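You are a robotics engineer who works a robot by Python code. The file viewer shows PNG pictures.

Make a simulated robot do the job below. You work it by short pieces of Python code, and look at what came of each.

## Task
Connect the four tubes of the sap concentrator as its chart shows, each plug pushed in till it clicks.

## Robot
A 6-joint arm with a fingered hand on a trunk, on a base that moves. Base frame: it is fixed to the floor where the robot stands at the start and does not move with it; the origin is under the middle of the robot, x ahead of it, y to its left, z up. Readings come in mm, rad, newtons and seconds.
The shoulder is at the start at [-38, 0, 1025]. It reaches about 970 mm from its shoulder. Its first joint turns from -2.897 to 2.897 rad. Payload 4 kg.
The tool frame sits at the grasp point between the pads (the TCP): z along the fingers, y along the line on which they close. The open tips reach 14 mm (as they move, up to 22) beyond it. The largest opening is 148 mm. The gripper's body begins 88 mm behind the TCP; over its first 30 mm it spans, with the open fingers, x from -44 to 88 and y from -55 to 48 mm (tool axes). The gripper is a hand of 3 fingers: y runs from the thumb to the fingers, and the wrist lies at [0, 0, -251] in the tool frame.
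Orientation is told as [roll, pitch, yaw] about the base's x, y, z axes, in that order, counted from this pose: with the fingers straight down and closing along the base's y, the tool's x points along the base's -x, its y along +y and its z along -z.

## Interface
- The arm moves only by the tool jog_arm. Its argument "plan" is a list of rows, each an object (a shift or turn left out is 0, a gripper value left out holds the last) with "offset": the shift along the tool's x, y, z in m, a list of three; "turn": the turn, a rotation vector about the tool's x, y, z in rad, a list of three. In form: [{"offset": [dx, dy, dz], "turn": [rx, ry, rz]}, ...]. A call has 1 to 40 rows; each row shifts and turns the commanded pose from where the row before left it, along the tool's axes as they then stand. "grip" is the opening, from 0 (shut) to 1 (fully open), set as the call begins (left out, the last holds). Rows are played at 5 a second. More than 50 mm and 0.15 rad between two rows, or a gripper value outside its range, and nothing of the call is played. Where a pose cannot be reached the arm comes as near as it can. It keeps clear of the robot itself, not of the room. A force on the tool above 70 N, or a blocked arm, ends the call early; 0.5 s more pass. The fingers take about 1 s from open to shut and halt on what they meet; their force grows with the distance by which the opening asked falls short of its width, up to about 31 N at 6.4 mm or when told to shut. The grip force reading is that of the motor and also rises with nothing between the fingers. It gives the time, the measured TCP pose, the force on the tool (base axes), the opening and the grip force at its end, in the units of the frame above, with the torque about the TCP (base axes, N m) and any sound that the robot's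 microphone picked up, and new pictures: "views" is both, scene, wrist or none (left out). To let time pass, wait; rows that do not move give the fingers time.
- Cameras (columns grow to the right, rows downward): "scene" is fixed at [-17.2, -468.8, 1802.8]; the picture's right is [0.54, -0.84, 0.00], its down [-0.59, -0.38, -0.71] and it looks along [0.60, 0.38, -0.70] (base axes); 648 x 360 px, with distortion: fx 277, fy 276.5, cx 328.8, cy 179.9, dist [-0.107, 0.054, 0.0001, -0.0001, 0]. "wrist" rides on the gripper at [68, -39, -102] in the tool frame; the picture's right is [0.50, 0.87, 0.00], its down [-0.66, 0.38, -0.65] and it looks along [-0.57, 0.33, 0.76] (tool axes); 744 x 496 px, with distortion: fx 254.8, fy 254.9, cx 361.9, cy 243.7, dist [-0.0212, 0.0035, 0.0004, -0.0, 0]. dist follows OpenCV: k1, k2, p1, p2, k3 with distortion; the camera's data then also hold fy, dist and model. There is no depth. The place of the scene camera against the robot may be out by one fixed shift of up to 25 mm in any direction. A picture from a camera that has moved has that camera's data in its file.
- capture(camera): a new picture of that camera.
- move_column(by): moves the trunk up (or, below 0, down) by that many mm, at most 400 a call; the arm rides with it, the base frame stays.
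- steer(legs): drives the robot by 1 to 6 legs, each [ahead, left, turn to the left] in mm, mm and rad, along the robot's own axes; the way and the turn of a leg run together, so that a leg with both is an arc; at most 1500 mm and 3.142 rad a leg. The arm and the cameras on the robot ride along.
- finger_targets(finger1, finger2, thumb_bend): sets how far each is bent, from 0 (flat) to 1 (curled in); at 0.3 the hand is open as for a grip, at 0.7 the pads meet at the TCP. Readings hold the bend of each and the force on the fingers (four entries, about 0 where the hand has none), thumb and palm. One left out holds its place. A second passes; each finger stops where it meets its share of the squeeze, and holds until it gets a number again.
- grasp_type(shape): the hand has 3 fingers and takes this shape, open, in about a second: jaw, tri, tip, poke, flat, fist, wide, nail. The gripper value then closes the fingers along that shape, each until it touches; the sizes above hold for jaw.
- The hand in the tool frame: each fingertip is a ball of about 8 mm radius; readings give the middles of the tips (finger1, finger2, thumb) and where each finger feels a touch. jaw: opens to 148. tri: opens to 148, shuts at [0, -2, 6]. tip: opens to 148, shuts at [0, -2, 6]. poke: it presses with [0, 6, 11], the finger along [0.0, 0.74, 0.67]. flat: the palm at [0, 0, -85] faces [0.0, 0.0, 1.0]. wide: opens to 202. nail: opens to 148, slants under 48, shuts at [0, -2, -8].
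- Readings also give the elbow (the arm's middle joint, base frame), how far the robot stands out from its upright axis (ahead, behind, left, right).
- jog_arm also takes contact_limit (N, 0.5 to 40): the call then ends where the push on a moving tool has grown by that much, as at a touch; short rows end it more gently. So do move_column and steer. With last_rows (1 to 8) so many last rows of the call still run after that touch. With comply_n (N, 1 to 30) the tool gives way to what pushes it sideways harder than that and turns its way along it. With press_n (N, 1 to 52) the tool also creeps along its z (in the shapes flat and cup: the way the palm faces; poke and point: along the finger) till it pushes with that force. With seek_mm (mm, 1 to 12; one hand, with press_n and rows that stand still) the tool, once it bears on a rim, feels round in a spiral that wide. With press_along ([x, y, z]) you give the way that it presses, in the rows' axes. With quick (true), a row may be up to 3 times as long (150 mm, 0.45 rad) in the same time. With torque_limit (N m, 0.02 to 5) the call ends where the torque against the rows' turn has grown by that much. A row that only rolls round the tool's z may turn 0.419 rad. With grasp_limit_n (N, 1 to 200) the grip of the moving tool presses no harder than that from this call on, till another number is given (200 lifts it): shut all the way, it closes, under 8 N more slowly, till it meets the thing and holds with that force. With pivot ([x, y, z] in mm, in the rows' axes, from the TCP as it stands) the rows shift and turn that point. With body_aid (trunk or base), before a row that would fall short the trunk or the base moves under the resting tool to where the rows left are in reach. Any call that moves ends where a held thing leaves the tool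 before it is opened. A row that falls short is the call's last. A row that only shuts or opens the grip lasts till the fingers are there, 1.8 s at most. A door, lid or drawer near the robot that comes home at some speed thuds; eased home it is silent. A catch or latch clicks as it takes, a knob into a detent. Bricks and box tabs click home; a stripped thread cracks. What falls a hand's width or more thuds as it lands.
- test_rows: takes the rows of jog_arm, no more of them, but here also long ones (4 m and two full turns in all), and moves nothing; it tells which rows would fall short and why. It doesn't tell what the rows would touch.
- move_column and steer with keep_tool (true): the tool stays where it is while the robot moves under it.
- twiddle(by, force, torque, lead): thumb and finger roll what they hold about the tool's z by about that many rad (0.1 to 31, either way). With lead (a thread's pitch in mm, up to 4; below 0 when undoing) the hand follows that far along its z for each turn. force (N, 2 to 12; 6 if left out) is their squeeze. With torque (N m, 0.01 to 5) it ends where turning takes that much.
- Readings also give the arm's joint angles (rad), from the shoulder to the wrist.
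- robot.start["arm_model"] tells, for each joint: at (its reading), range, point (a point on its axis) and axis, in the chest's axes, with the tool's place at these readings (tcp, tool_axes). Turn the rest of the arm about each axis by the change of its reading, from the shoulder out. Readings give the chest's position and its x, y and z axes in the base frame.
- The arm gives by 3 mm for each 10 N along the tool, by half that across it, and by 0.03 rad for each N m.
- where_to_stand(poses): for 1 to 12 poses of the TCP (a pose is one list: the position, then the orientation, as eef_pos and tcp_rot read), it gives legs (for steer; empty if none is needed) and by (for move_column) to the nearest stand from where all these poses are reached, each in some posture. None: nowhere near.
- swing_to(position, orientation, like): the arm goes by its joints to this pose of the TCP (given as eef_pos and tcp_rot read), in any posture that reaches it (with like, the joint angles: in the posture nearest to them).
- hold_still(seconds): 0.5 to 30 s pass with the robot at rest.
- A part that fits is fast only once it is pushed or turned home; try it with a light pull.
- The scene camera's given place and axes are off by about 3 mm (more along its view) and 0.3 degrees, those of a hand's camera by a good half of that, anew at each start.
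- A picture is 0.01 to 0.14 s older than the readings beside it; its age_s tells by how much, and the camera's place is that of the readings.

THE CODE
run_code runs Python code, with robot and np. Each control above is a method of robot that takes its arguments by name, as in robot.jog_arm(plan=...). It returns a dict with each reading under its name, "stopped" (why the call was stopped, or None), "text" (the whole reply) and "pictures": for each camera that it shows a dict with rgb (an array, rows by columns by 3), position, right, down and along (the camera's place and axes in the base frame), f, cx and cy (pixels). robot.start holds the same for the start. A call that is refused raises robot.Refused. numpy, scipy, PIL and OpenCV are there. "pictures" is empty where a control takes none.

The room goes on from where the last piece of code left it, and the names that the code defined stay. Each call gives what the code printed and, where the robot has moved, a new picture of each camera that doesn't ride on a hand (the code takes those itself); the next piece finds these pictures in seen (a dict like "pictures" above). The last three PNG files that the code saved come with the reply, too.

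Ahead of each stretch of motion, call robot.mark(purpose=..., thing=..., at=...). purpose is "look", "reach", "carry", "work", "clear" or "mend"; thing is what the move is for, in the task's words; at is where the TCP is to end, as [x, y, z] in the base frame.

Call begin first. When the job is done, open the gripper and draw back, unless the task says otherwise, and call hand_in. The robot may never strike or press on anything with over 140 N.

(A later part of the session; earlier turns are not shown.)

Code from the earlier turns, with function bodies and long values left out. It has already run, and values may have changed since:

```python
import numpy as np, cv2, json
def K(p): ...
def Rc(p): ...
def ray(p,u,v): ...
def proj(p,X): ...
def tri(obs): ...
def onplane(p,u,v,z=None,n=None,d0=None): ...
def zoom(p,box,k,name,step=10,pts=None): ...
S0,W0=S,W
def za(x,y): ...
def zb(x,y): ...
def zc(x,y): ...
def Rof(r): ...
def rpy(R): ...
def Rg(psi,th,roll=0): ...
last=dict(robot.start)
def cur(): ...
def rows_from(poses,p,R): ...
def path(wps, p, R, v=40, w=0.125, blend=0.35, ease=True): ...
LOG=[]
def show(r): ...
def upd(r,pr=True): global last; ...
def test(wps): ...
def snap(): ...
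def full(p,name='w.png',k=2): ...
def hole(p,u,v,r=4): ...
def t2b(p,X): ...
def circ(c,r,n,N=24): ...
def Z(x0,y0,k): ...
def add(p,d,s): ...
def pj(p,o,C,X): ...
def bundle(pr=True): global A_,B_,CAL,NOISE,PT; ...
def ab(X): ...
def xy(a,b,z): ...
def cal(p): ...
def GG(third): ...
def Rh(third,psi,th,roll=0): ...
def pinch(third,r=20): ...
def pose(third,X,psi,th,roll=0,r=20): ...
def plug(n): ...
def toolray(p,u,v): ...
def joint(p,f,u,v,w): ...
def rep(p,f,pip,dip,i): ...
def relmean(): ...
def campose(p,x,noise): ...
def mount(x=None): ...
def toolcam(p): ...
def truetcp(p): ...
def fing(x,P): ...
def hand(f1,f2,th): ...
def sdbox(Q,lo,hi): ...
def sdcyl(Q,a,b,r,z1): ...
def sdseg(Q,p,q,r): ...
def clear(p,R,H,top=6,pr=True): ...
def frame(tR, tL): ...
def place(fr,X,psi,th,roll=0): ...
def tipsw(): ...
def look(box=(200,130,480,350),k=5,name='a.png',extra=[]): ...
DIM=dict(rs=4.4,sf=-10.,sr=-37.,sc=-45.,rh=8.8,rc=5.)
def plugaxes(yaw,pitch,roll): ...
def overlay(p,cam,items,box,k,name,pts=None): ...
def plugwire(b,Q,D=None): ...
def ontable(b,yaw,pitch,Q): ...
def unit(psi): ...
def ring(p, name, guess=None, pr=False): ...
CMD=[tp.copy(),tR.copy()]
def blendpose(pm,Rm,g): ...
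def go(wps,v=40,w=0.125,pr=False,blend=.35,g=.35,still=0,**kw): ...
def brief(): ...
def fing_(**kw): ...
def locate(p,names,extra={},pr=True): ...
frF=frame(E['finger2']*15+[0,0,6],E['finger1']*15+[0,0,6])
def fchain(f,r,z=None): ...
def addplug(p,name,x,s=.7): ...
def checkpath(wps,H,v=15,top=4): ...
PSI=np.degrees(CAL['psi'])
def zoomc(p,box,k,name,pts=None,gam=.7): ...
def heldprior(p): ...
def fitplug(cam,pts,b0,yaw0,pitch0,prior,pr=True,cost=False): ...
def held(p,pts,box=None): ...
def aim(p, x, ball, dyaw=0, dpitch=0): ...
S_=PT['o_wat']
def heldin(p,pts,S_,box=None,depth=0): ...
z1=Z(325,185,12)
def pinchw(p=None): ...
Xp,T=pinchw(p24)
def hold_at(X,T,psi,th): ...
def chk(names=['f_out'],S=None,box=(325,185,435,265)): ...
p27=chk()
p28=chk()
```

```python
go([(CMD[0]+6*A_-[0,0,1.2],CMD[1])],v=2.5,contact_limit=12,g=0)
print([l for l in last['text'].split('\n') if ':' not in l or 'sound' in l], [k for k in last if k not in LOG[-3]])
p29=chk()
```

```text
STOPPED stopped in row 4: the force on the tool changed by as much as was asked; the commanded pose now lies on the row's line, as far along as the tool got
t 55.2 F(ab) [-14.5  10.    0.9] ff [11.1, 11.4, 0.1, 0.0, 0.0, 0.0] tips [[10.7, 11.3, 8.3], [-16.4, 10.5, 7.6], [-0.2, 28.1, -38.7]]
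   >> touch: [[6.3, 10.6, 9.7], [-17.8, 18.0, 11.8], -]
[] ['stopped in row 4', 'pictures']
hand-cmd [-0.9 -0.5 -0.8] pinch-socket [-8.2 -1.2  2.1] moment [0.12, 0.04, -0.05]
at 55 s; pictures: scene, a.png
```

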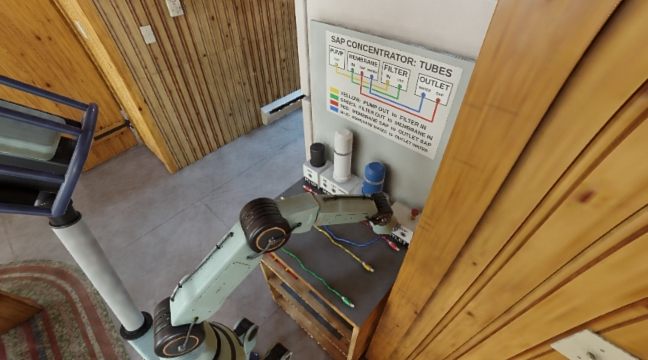

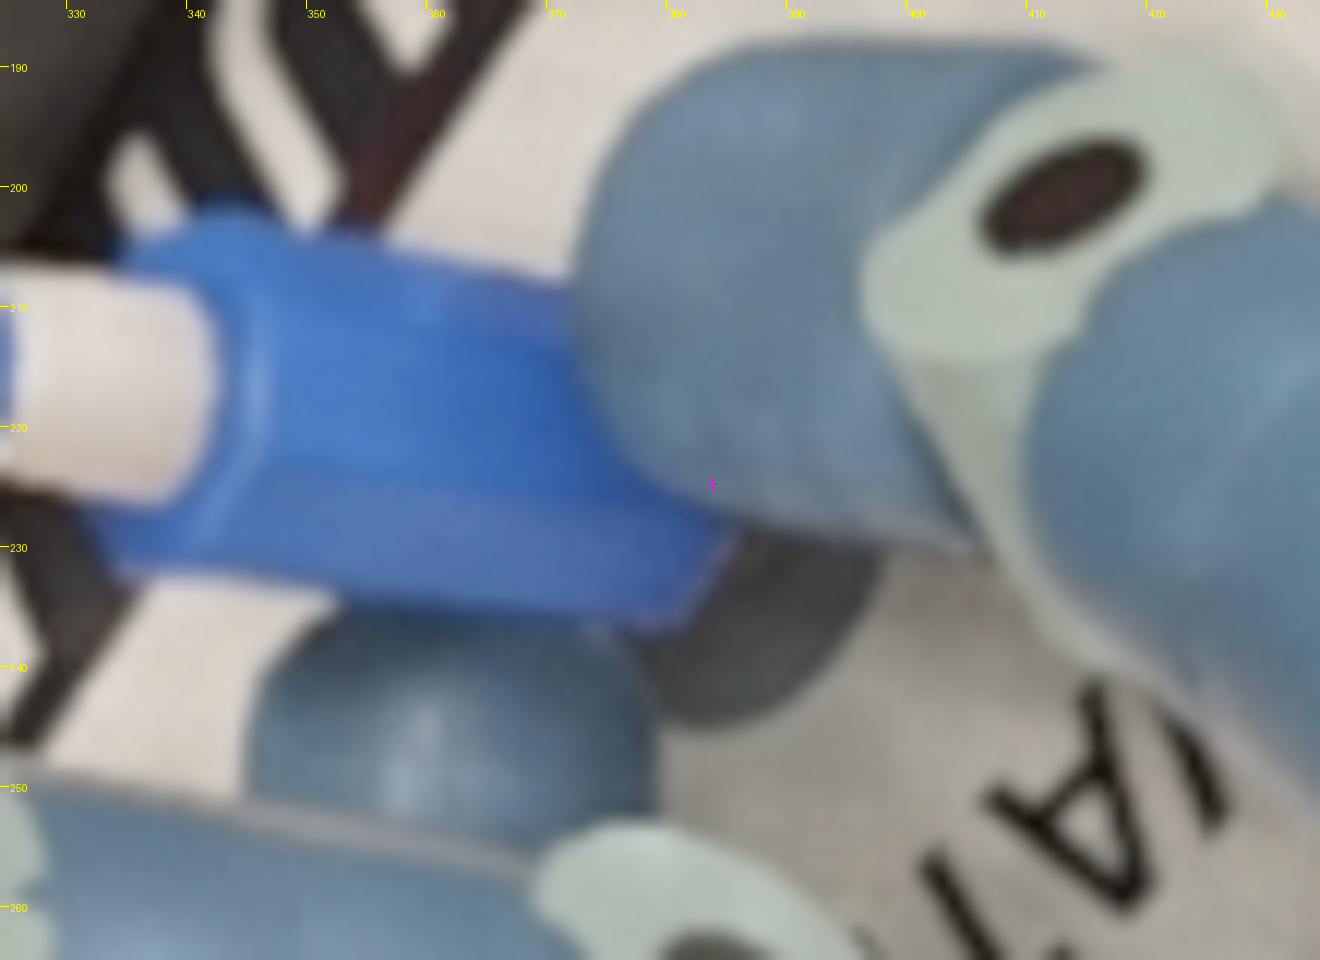

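```python
print(last['text'])
def depthfit(p,pts,S,box=None):
    def pri(b,yaw,pitch,Q):
        e=Q[:,0]; X=b+e*((S-b)@A_)/(e@A_)-S
        return [X@B_/.3,X[2]/.3,(yaw-PSI)/2,pitch/2]
    x=fitplug(cal(p),pts,S+6*A_,PSI,0,pri); print('ball-socket',ab(x[:3]-S),'yaw',x[3]-PSI,'pitch',x[4],'gap body-face',-(x[:3]-S)@A_-DIM['sf'])
    if box: overlay(p,cal(p),[(x[:3],plugaxes(x[3],x[4],0))],box,13,'b.png')
    return x
pts=dict(body=[z1(450,258),z1(200,580),z1(560,620)],col=[z1(100,275),z1(80,492)],colfront=[z1(219,380),z1(200,460)],bodyfront=[z1(725,555),z1(690,612)])
x=depthfit(p29,pts,S_,(315,185,415,265))
pts=dict(body=[z1(420,135),z1(250,482),z1(520,525)],col=[z1(140,157),z1(120,385)],colfront=[z1(282,270),z1(260,350)],bodyfront=[z1(775,465),z1(735,525)])
x=depthfit(p28,pts,S_)
pts=dict(body=[z1(480,142),z1(300,482),z1(540,525)],col=[z1(200,167),z1(150,385)],colfront=[z1(326,270),z1(305,355)],bodyfront=[z1(825,460),z1(785,530)])
x=depthfit(p27,pts,S_)
```

```text
clock: 55.2
eef_pos: [611.7, -318.4, 927.1]
tcp_rot: [0.447, 0.004, -1.731]
wrist_force: [-12.7, 12.2, 0.9]
moment: [0.12, 0.04, -0.05]
finger_gap: 37.1
grip_force: 11.0
shape: fingers
bend: [0.66, 0.63, 1.0]
finger forces: [11.1, 11.4, 0.1, 0.0, 0.0, 0.0]
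fingertips: [[10.7, 11.3, 8.3], [-16.4, 10.5, 7.6], [-0.2, 28.1, -38.7]]
touch: [[6.3, 10.6, 9.7], [-17.8, 18.0, 11.8], -]
joint angles: [0.538, 0.625, 0.0, 1.216, 0.372, 0.745, -0.572]
elbow: [226.2, -125.1, 1259.2]
joints allow a turn about the tool's z of: [3.491, -2.443]
trunk travel left (down, up): [-175.0, 142.0]
robot x, y, heading: [1.3, 0.8, -0.0]
stands out: [641.0, 314.0, 363.0, 374.0]
chest position: [-69.3, 0.2, 1030.5]
chest axes: [[0.9825, -0.0001, -0.1861], [-0.0001, 1.0, -0.0012], [0.1861, 0.0012, 0.9825]]
stopped in row 4: the force on the tool changed by as much as was asked; the commanded pose now lies on the row's line, as far along as the tool got
fit [ 637.9 -324.6  920.2   -8.8    1.2] res [-0.1 -0.3 -0.3 -0.4 -0.2  0.   0.1 -0.2  0.2] prior [ 0.5 -0.9  0.3  0.6] sd [0.5 0.3 0.3 0.9 0.9]
ball-socket [ 6.1  0.2 -0.2] yaw 0.5753259563583519 pitch 1.183646379550561 gap body-face 4.420501830421464
fit [ 637.  -324.5  920.   -11.1    0.5] res [ 0.  -0.3 -0.3 -0.4 -0.1  0.1  0.1 -0.2 -0. ] prior [ 1.1 -1.4 -0.9  0.2] sd [0.5 0.3 0.3 0.8 0.9]
ball-socket [ 5.2  0.2 -0.4] yaw -1.7702405649670805 pitch 0.47098419587456347 gap body-face 5.317755939412093
fit [ 635.1 -324.   920.   -10.8    1.5] res [ 0.1 -0.4 -0.4 -0.6 -0.1  0.   0.1 -0.3  0.1] prior [ 1.2 -1.6 -0.7  0.7] sd [0.6 0.3 0.3 0.8 0.9]
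ball-socket [ 3.2  0.3 -0.4] yaw -1.46538297369254 pitch 1.468994668984725 gap body-face 7.306035174928798
at 55 s; pictures: b.png
```

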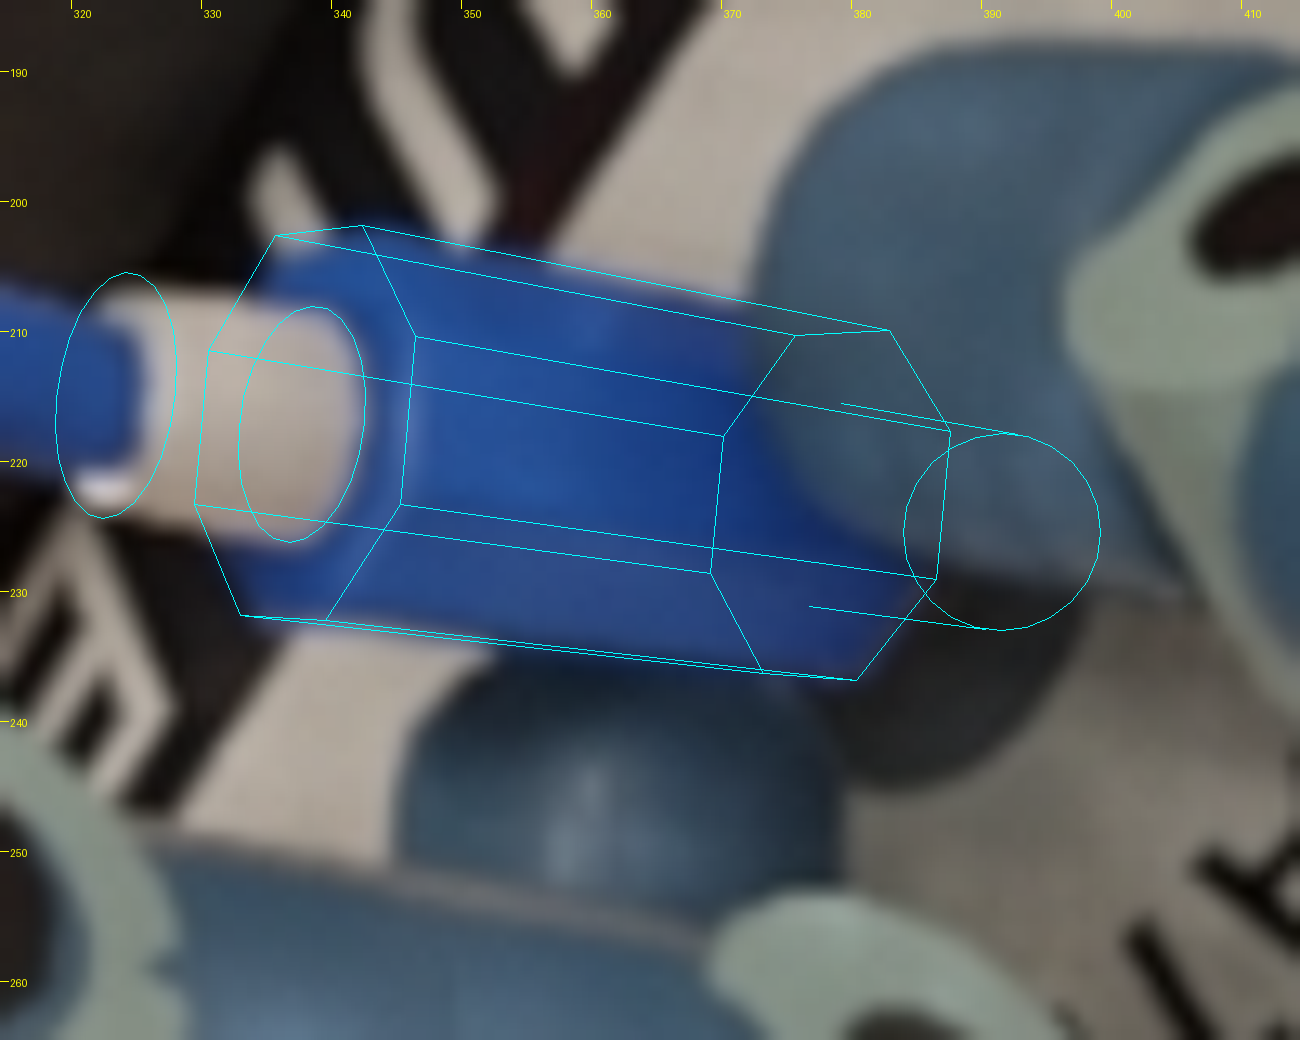

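```python
fing_(finger1=0.63,finger2=0.63)
p30=chk()
CMD[0],CMD[1]=truetcp(p30)
print(rpy(CMD[1]).round(3).tolist(),rpy(hold_at(S_,T,PSI,26)[1]).round(3).tolist())
```

```text
t 56.5 F(ab) [-13.    4.5   1.9] ff [15.1, 8.2, 0.1, 0.0, 0.0, 0.0] tips [[13.9, 11.5, 9.8], [-11.5, 12.1, 6.0], [-0.1, 28.9, -38.1]]
   >> touch: [[12.8, 14.0, 13.0], [-25.7, 26.8, -5.0], -]
   bend [0.63, 0.66, 1.0]
hand-cmd [-1.  -3.  -0.8] pinch-socket [-7.5  0.2  2.7] moment [0.09, -0.12, 0.05]
[0.453, 0.002, -1.731] [0.454, 0.0, -1.734]
at 56 s; pictures: scene, a.png
```

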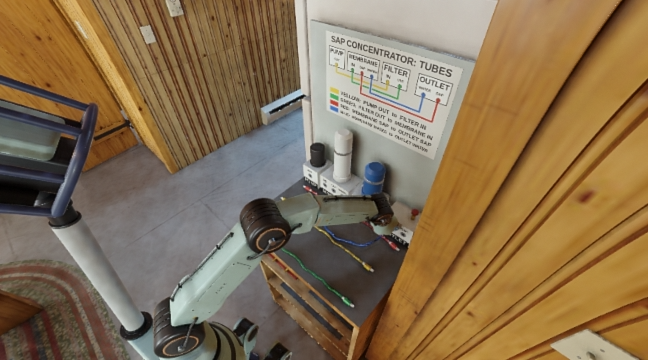

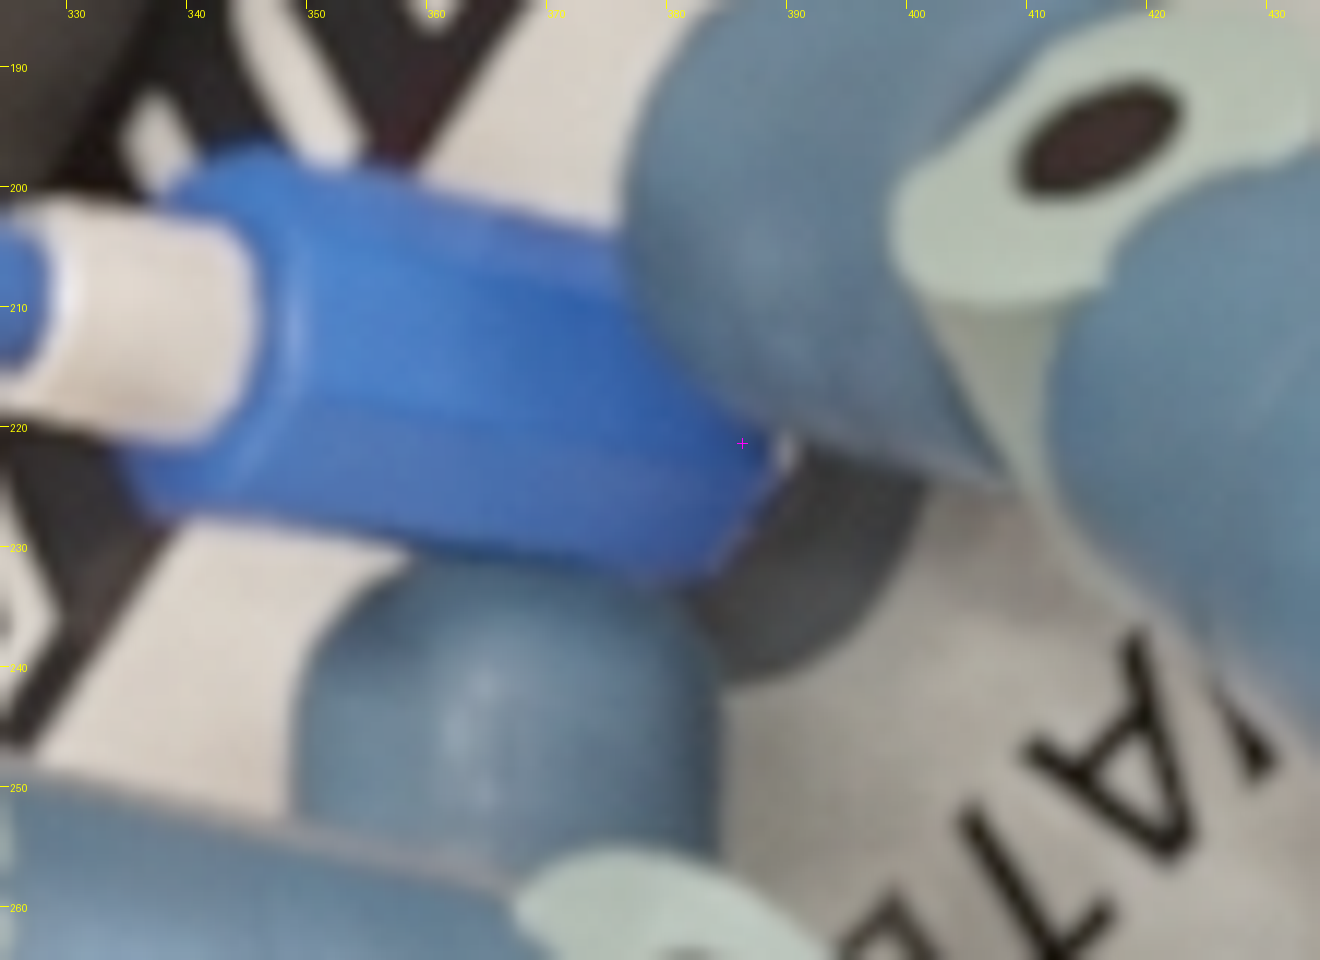

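```python
CMD[0]=CMD[0]+3.5*A_-1.2*B_
Tc=np.array([0,6,5.8])
tgt=hold_at(S_-(4.4+35)*A_+[0,0,.8],Tc,PSI,26)
print(ab(tgt[0]-CMD[0]))
go([(CMD[0]-20*A_,CMD[1])],v=5,g=.7)
p31=chk()
```

```text
[-29.1   2.2  -2.6]
STOPPED stopped in row 6: the held thing left the tool; the commanded pose is now the measured one
t 58.1 F(ab) [-0.3 -0.1 -0.3] ff [0.2, 0.1, 0.1, 0.1, 0.0, 0.0] tips [[18.3, 9.7, 5.9], [-19.1, 11.4, 5.7], [-0.1, 28.9, -38.1]]
hand-cmd [ 0.9 -0.9 -0.1] pinch-socket [-20.8  -3.8   2.8] moment [0.0, 0.0, -0.04]
at 58 s; pictures: scene, a.png
```

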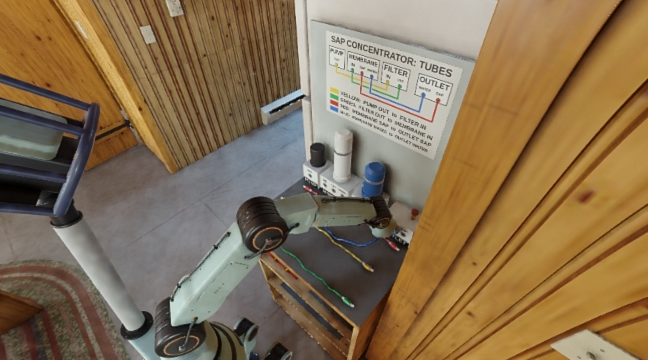

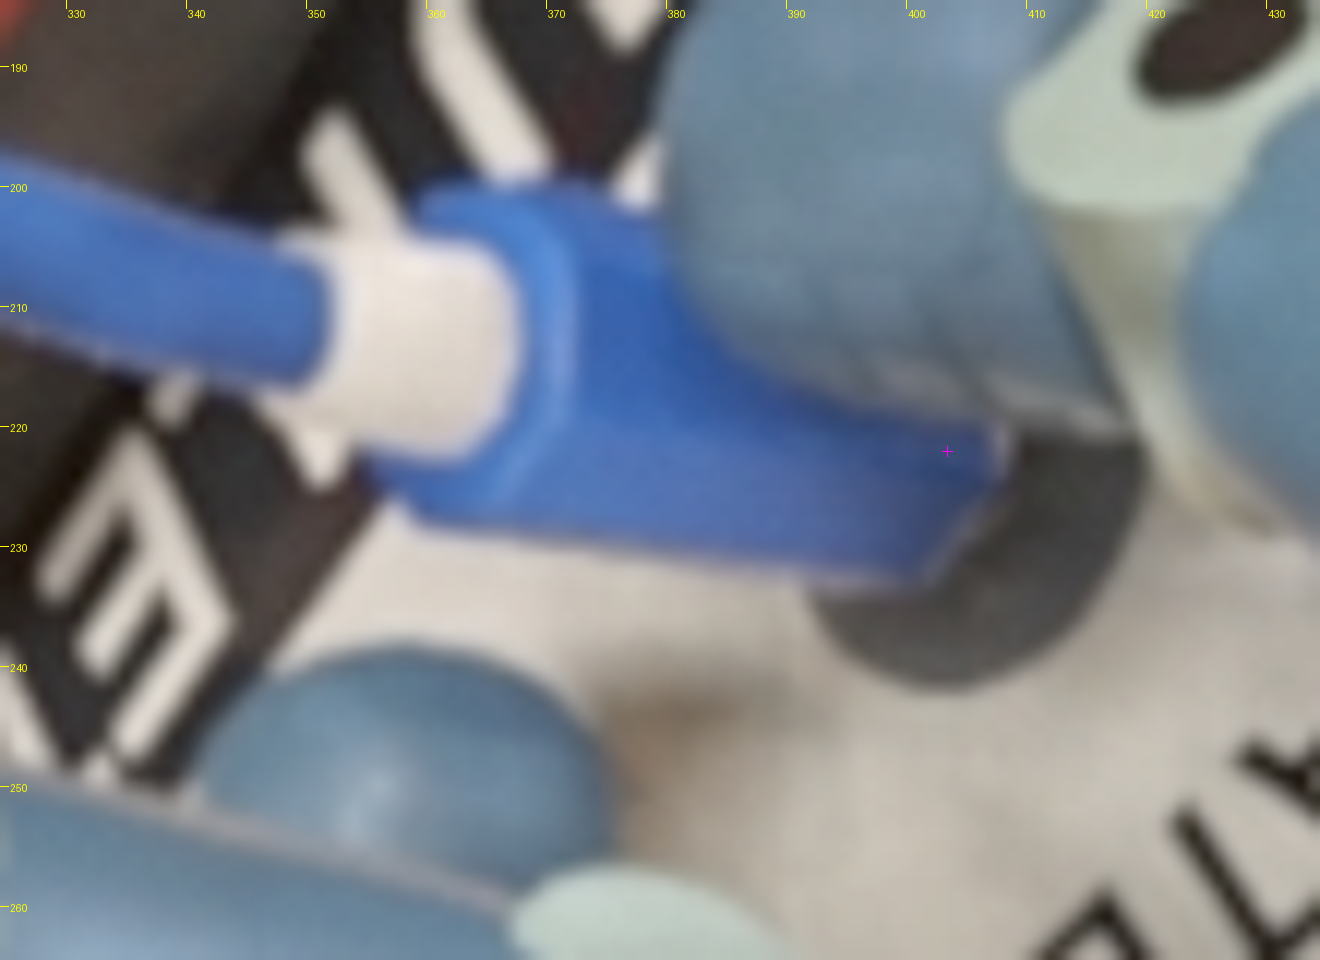

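```python
pts=dict(body=[z1(620,188),z1(480,533),z1(800,580)],col=[z1(400,240),z1(380,455)],colfront=[z1(523,335),z1(500,420)],bodyfront=[z1(995,478),z1(950,550)])
x=depthfit(p31,pts,S_)
gap=-(x[:3]-S_)@A_-DIM['sf']
tp,tR=truetcp(p31); CMD[0]=(tp+CMD[0])/2; CMD[1]=tR
go([hold_at(S_-(gap+35)*A_+[0,0,.5],Tc,PSI,26)],v=7)
p32=chk()
fing_(finger1=0.69,finger2=0.69)
p33=chk()
```

```text
fit [ 637.6 -324.4  920.    -9.8    0.2] res [ 0.4 -0.4 -0.2 -0.6  0.   0.   0.1 -0.  -0.1] prior [ 1.3 -1.3 -0.2  0.1] sd [0.6 0.3 0.3 0.8 0.8]
ball-socket [ 5.8  0.3 -0.4] yaw -0.4665251823489598 pitch 0.16136450998041366 gap body-face 4.748256058499602
err [0.6 0.2 0.9] [-0.9  0.9  3.1] t 59.2 F(ab) [0.4 0.1 0.4] ff [0.0, 0.0, 0.0, 0.1, 0.0, 0.0] tips [[17.6, 10.9, 5.8], [-17.8, 10.6, 6.5], [-0.1, 28.9, -38.1]]
hand-cmd [ 0.5 -0.5  0.2] pinch-socket [-34.4  -0.4   1.4] moment [0.03, 0.0, 0.03]
t 60.5 F(ab) [0.6 0.2 0.9] ff [4.2, 3.8, 0.0, 0.0, 0.1, 0.0] tips [[8.9, 3.8, 6.7], [-9.8, 4.6, 6.9], [0.3, 27.8, -40.5]]
   >> touch: [[3.8, 4.6, 9.9], [-4.4, 4.8, 8.3], -]
   bend [0.69, 0.68, 1.0]
hand-cmd [ 1.1 -0.1  0.5] pinch-socket [-39.4  -0.5  -1.7] moment [0.02, -0.04, 0.01]
at 60 s; pictures: scene, a.png
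```

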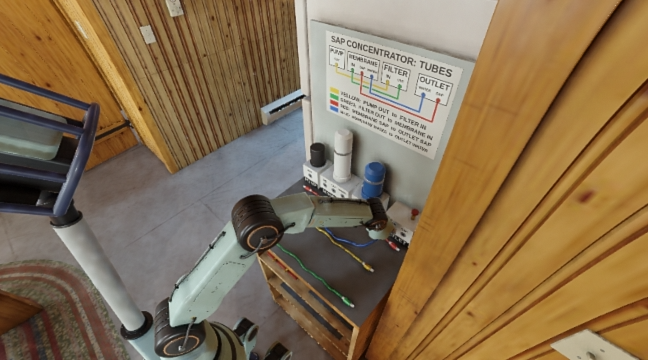

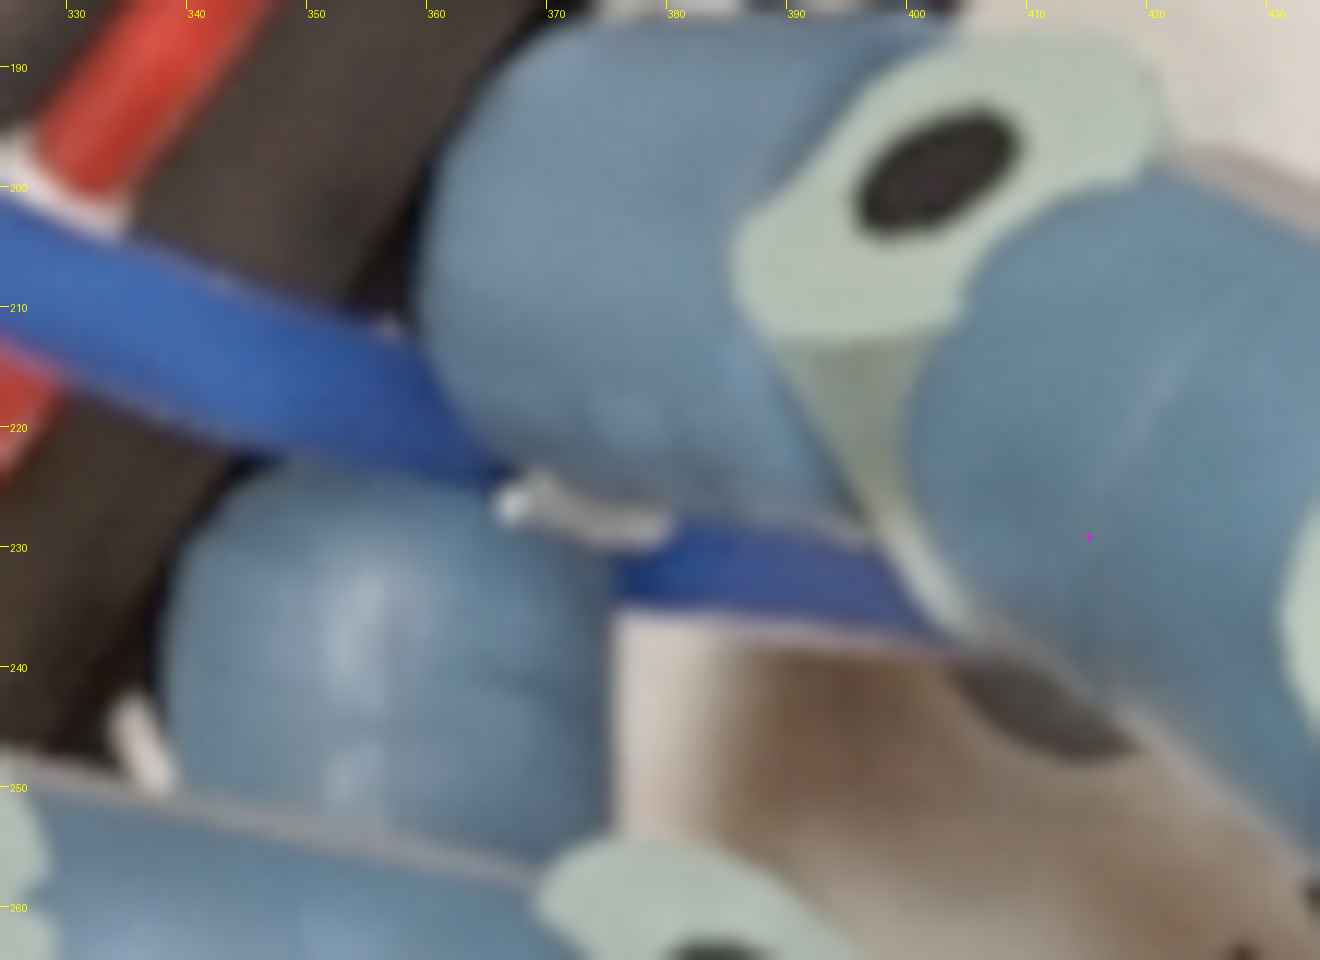

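```python
go([(CMD[0]+13*A_+[0,0,.5],CMD[1])],v=3,contact_limit=22,g=0)
print([l for l in last['text'].split('\n')][-3:])
p34=chk()
```

```text
err [-8.7 -1.  -1.1] [2.9 9.2 2. ] t 62.2 F(ab) [-18.5  -0.5   1.5] ff [8.8, 9.7, 0.0, 0.0, 0.0, 0.0] tips [[9.5, 4.5, 7.4], [-10.1, 4.2, 6.2], [0.1, 28.8, -37.9]]
   >> touch: [[5.3, 8.4, 9.4], [-5.9, 7.8, 9.3], -]
['stands out: [616.0, 314.0, 362.0, 366.0]', 'chest position: [-69.2, 0.2, 1029.9]', 'chest axes: [[0.9826, -0.0003, -0.1857], [0.0002, 1.0, -0.0003], [0.1857, 0.0003, 0.9826]]']
hand-cmd [-8.1 -0.1  0.1] pinch-socket [-35.5  -0.3  -1.6] moment [0.02, 0.09, 0.01]
at 62 s; pictures: scene, a.png
```

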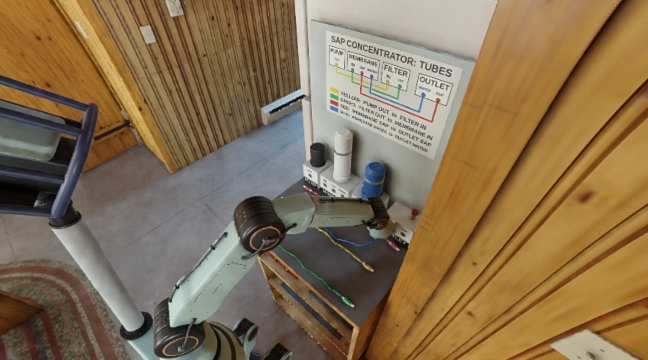

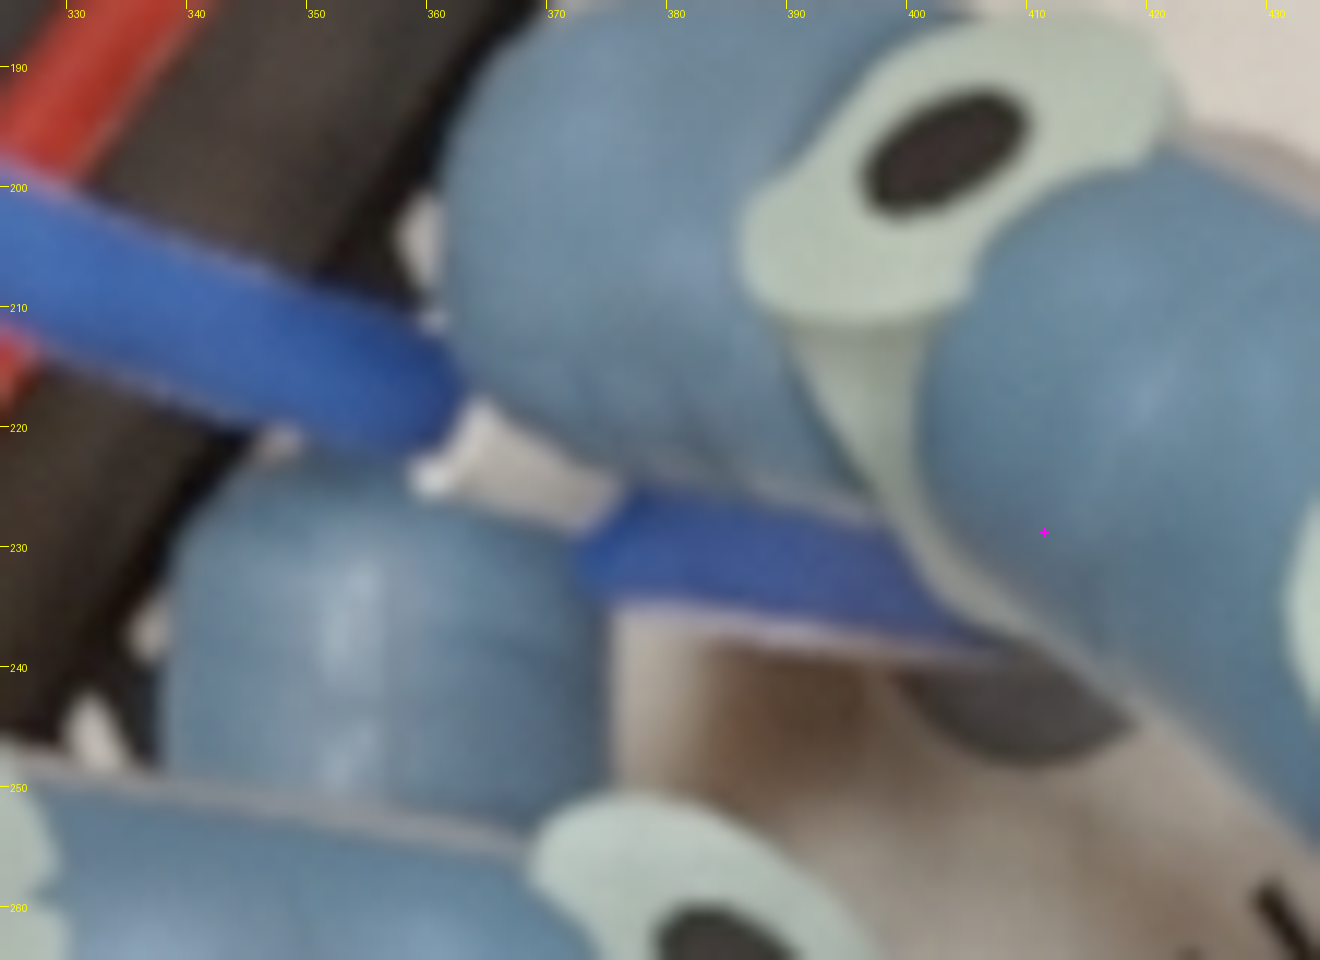

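```python
print([ (l['clock'],k) for l in LOG for k in l if k not in LOG[0] and k not in('touch','mean force')])
go([(CMD[0]+7*A_,CMD[1])],v=2.5,contact_limit=20,g=0)
print(last['text'])
p35=chk()
```

```text
[(11.1, 'stopped in row 6'), (55.2, 'stopped in row 4'), (58.1, 'stopped in row 6')]
err [-10.1  -1.3   0.9] [ 2.6  7.2 -4. ] t 63.7 F(ab) [-21.7   0.4   2. ] ff [11.8, 11.5, 0.0, 0.1, 0.0, 0.1] tips [[9.7, 4.4, 5.8], [-10.1, 4.2, 6.2], [-0.2, 29.3, -38.3]]
   >> touch: [[6.5, 8.4, 8.5], [-5.6, 7.9, 9.5], -]
   >> heard: snap
clock: 63.7
eef_pos: [594.6, -318.9, 925.1]
tcp_rot: [0.446, 0.001, -1.737]
wrist_force: [-21.3, 3.9, 2.0]
moment: [0.05, 0.08, 0.03]
finger_gap: 36.6
grip_force: 11.5
shape: fingers
bend: [0.68, 0.68, 1.0]
finger forces: [11.8, 11.5, 0.0, 0.1, 0.0, 0.1]
fingertips: [[9.7, 4.4, 5.8], [-10.1, 4.2, 6.2], [-0.2, 29.3, -38.3]]
touch: [[6.5, 8.4, 8.5], [-5.6, 7.9, 9.5], -]
joint angles: [0.545, 0.588, 0.0, 1.29, 0.382, 0.716, -0.592]
elbow: [215.1, -122.2, 1270.2]
joints allow a turn about the tool's z of: [3.491, -2.443]
trunk travel left (down, up): [-175.0, 142.0]
robot x, y, heading: [1.3, 0.8, -0.0]
stands out: [621.0, 314.0, 362.0, 368.0]
chest position: [-69.5, 0.3, 1029.8]
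chest axes: [[0.9827, -0.0002, -0.1852], [0.0001, 1.0, -0.0004], [0.1852, 0.0003, 0.9827]]
heard: snap
hand-cmd [-9.7 -0.1  1. ] pinch-socket [-30.5  -0.2  -0. ] moment [0.05, 0.08, 0.03]
at 64 s; pictures: scene, a.png
```

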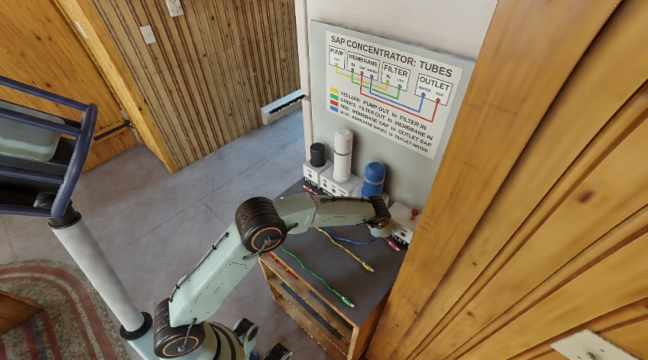

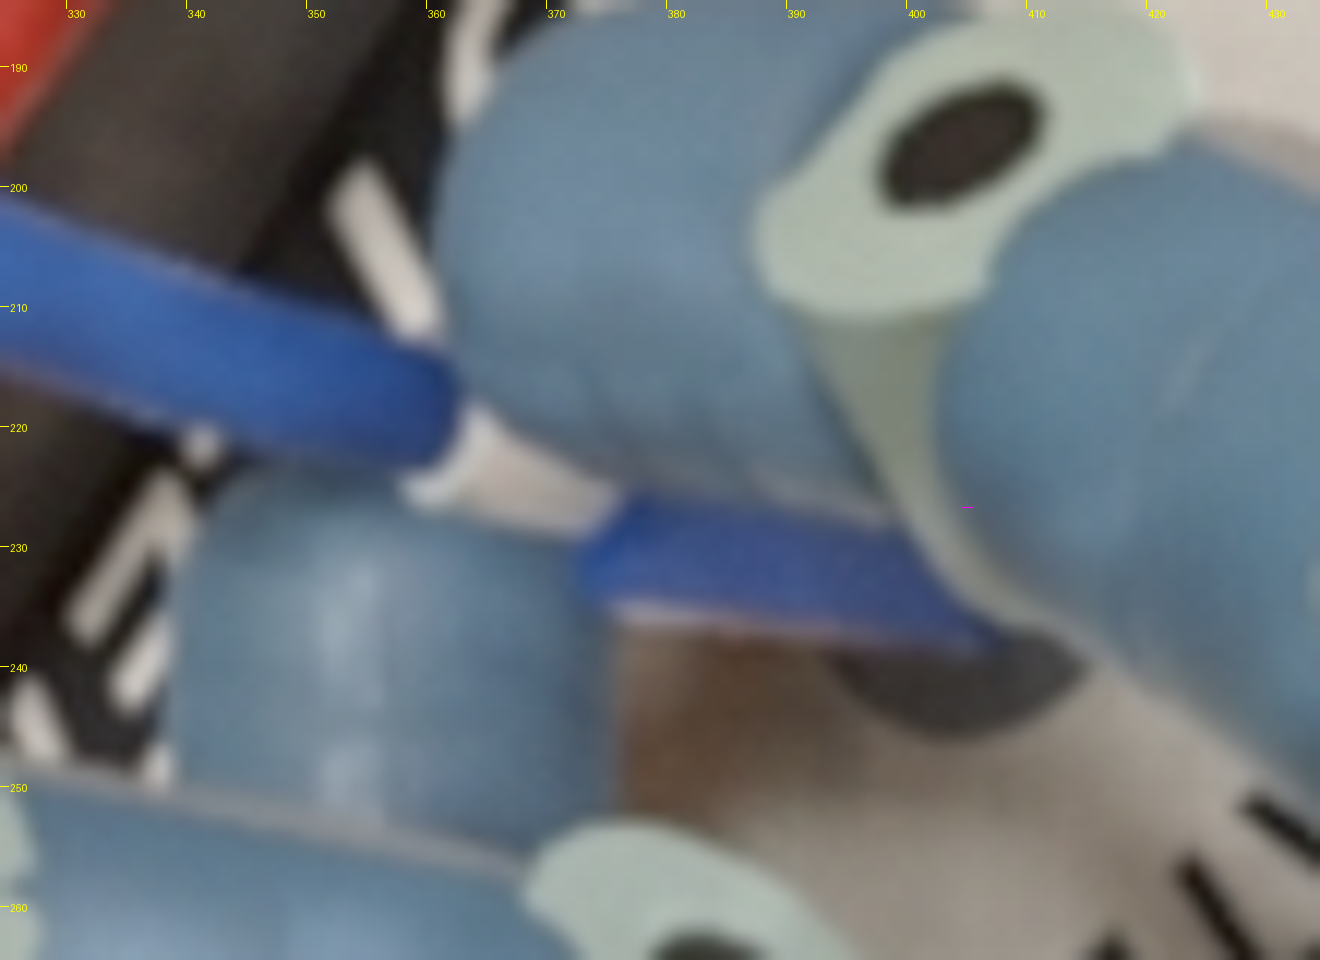

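```python
go([(CMD[0]-14*A_,CMD[1])],v=5,g=0)
p36=chk()
```

```text
err [-4.   0.8 -1.1] [ 3.2 -1.  -5. ] t 65.1 F(ab) [-9.1  0.3  0.1] ff [5.5, 5.5, 0.0, 0.2, 0.0, 0.1] tips [[11.1, 12.1, 8.4], [-10.3, 11.6, 7.8], [-0.2, 29.3, -38.3]]
   >> touch: [[6.2, 13.9, 10.8], [-5.5, 14.7, 10.5], -]
hand-cmd [-3.6  0.  -0.8] pinch-socket [-30.7   0.5  -0.4] moment [0.01, 0.06, -0.02]
at 65 s; pictures: scene, a.png
```

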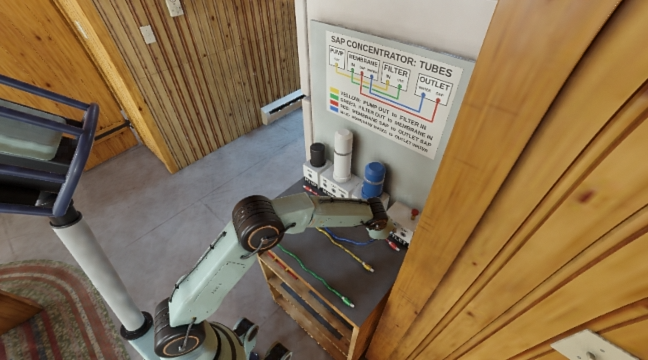

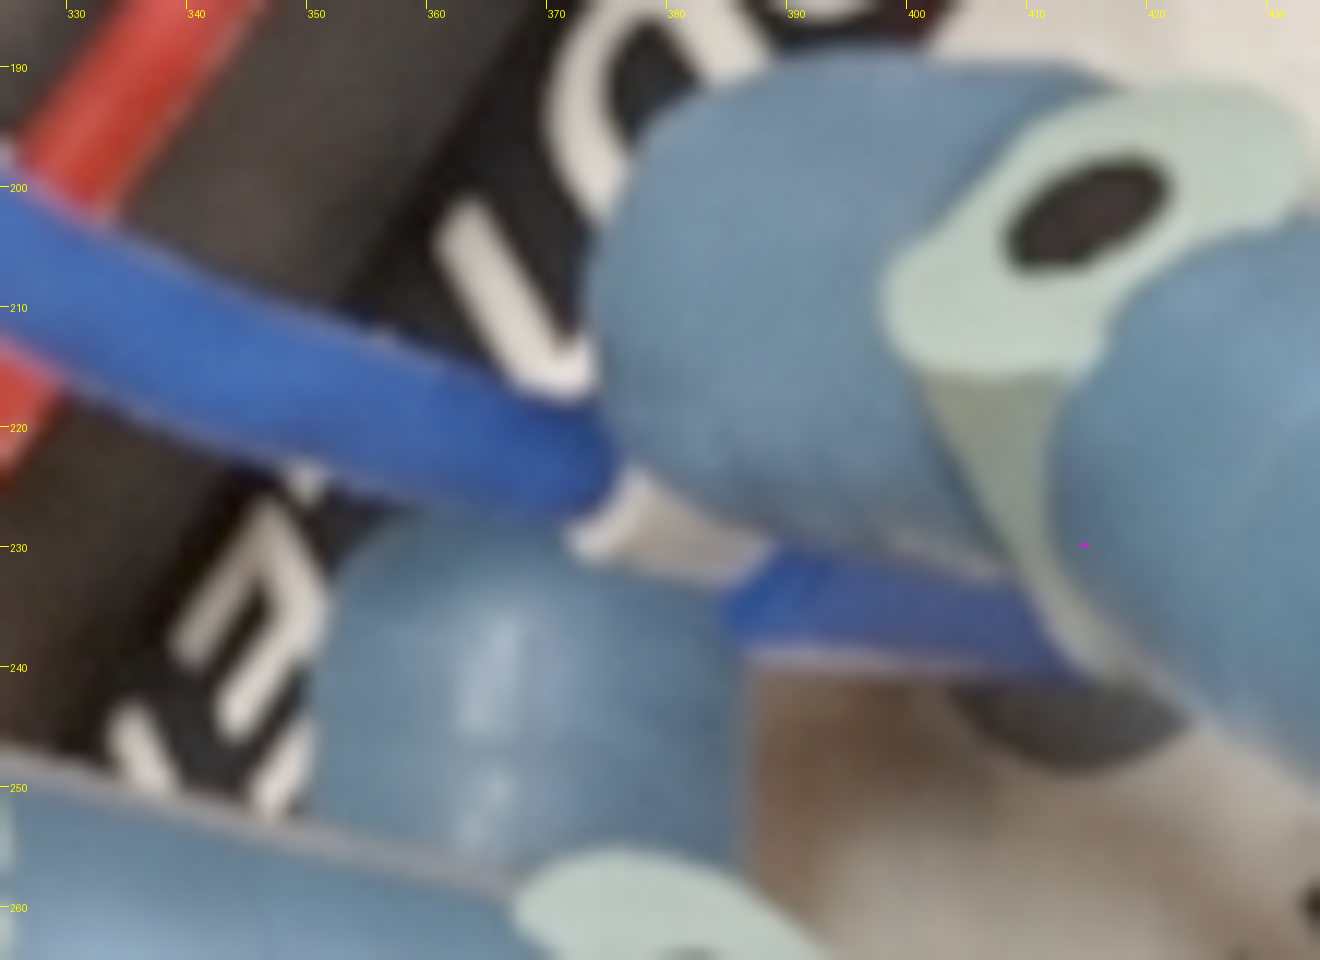

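```python
robot.mark(purpose='clear',thing='blue plug at OUTLET WATER',at=(CMD[0]-12*A_+[0,0,35]).tolist())
fing_(finger1=0.61,finger2=0.61)
go([(CMD[0]-8*A_+[0,0,10],CMD[1]),(CMD[0]-25*A_+10*B_+[0,0,45],CMD[1])],v=16)
p37=snap(); locate(p37,['f_out']); zoomc(p37,(300,130,480,270),7,'a.png',pts=proj(cal(p37),[S_]))
zoom(robot.capture(camera='scene')['pictures']['scene'],(270,170,430,310),7,'c.png')
```

```text
t 66.1 F(ab) [-1.7  0.1 -0.1] ff [0.0, 0.1, 0.1, 0.1, 0.0, 0.1] tips [[21.3, 13.2, 5.3], [-20.8, 13.0, 6.0], [-0.2, 29.3, -38.3]]
   bend [0.61, 0.61, 1.0]
err [-0.4  0.2  0.1] [-0.9 -1.4 -5. ] t 67.6 F(ab) [0.1 0.3 0.3] ff [0.1, 0.0, 0.1, 0.1, 0.0, 0.1] tips [[20.7, 12.1, 6.3], [-21.6, 12.2, 5.9], [-0.4, 28.3, -37.8]]
loc [ 0.3 -0.   0.4] [-0.1 -0.4 -0.1] res [0.1 0.1]
at 68 s; pictures: scene, a.png, c.png
```

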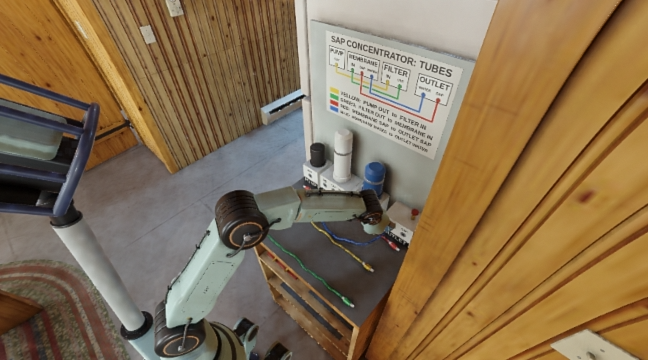

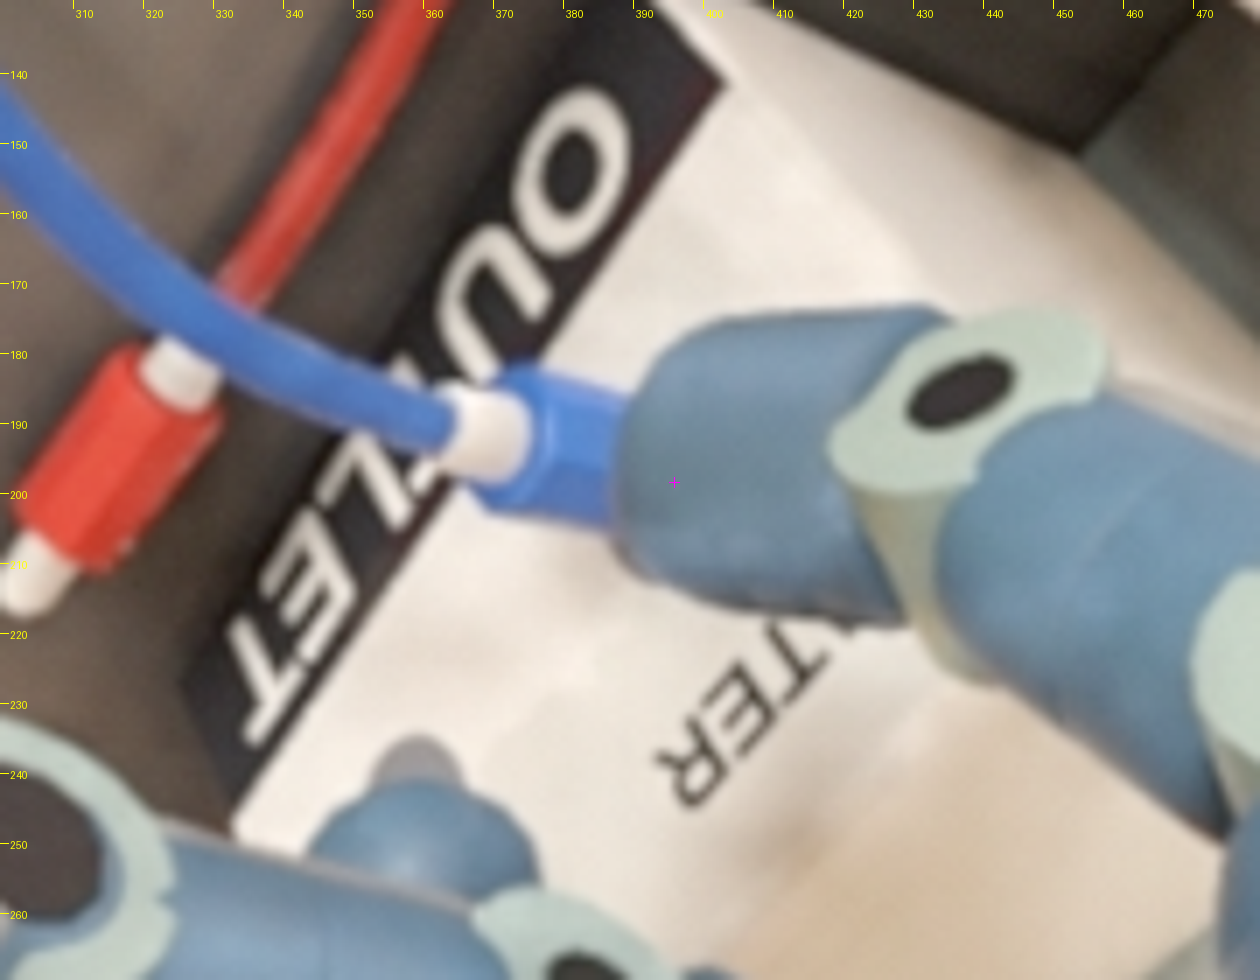

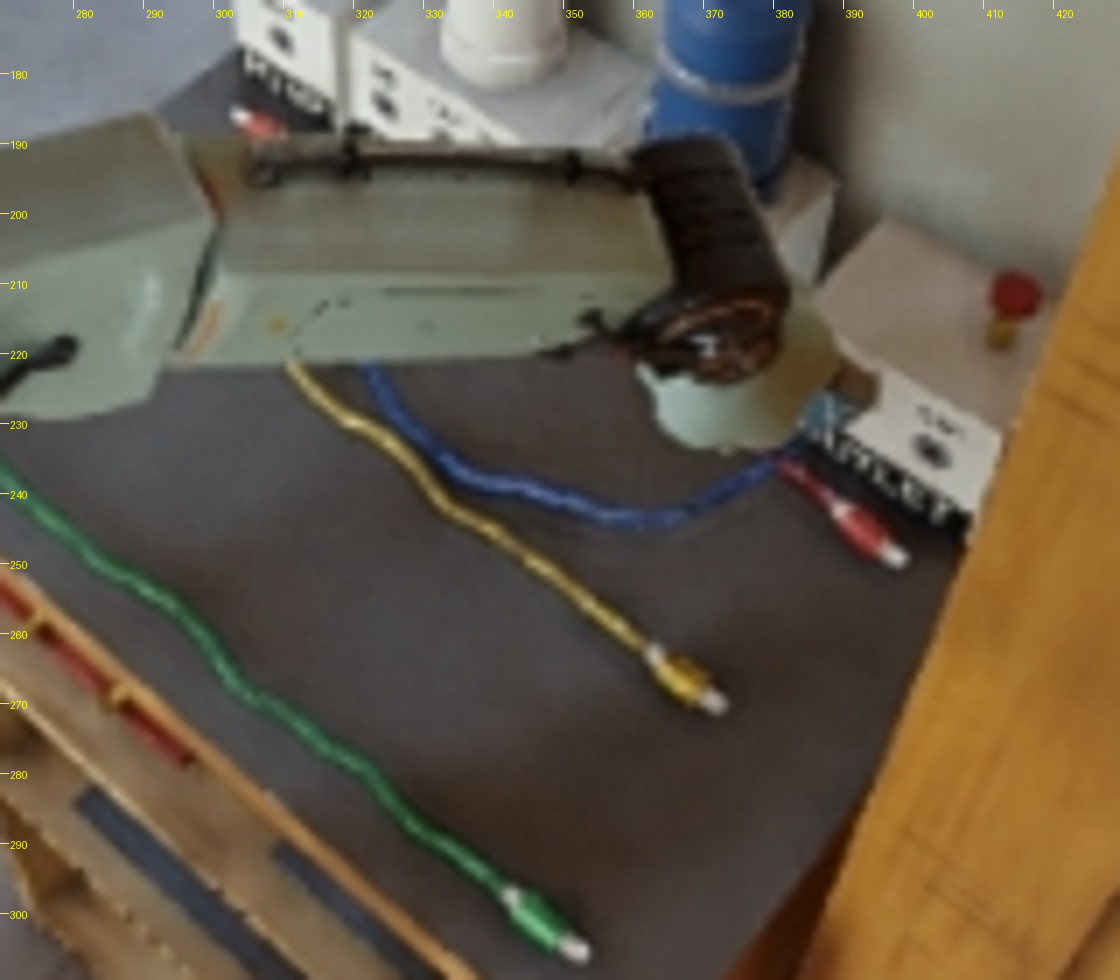

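```python
z1=Z(300,130,7)
x=depthfit(p37,dict(body=[z1(590,380),z1(550,520)],col=[z1(480,388),z1(470,478)],colfront=[z1(532,432),z1(515,470)],colrear=[z1(463,430)]),S_)
print(ab(onplane(cal(S0),304.3,191.7,z=CAL['zp'])))
robot.mark(purpose='reach',thing='blue tube, left plug',at=xy(610,150,880).tolist())
HO=hand((24,),(24,),(None,))
TH=22
wps=[place(frF,xy(585,-90,985),PSI+25,TH),place(frF,xy(580,105,935),PSI+70,TH)]
checkpath(wps,HO)
go(wps,v=42,w=.13)
p38=snap(); full(p38)
```

```text
fit [ 643.4 -325.2  920.4   -8.7    1.4] res [ 0.2 -0.5 -0.4  0.   0.3 -0.  -0.2] prior [ 1.2 -0.8  0.3  0.7] sd [0.9 0.4 0.5 1.1 1.6]
ball-socket [11.6  0.5  0. ] yaw 0.6150056807657389 pitch 1.4148727844361615 gap body-face -1.0817687832469325
[618.8 190.5 868.9]
[(45.3, 'f2', 'memb'), (46.3, 'f2', 'outlet'), (50.2, 'f1', 'outlet'), (51.0, 'f1', 'filt')]
err [-1.6  0.6 -0.3] [-0.1 -2.2  3.4] t 70.2 F(ab) [-0.2 -0.   0.4] ff [0.0, 0.0, 0.0, 0.0, 0.0, 0.1] tips [[20.7, 12.1, 6.3], [-21.6, 12.2, 5.9], [-0.2, 29.7, -38.5]]
at 70 s; pictures: scene, w.png
```

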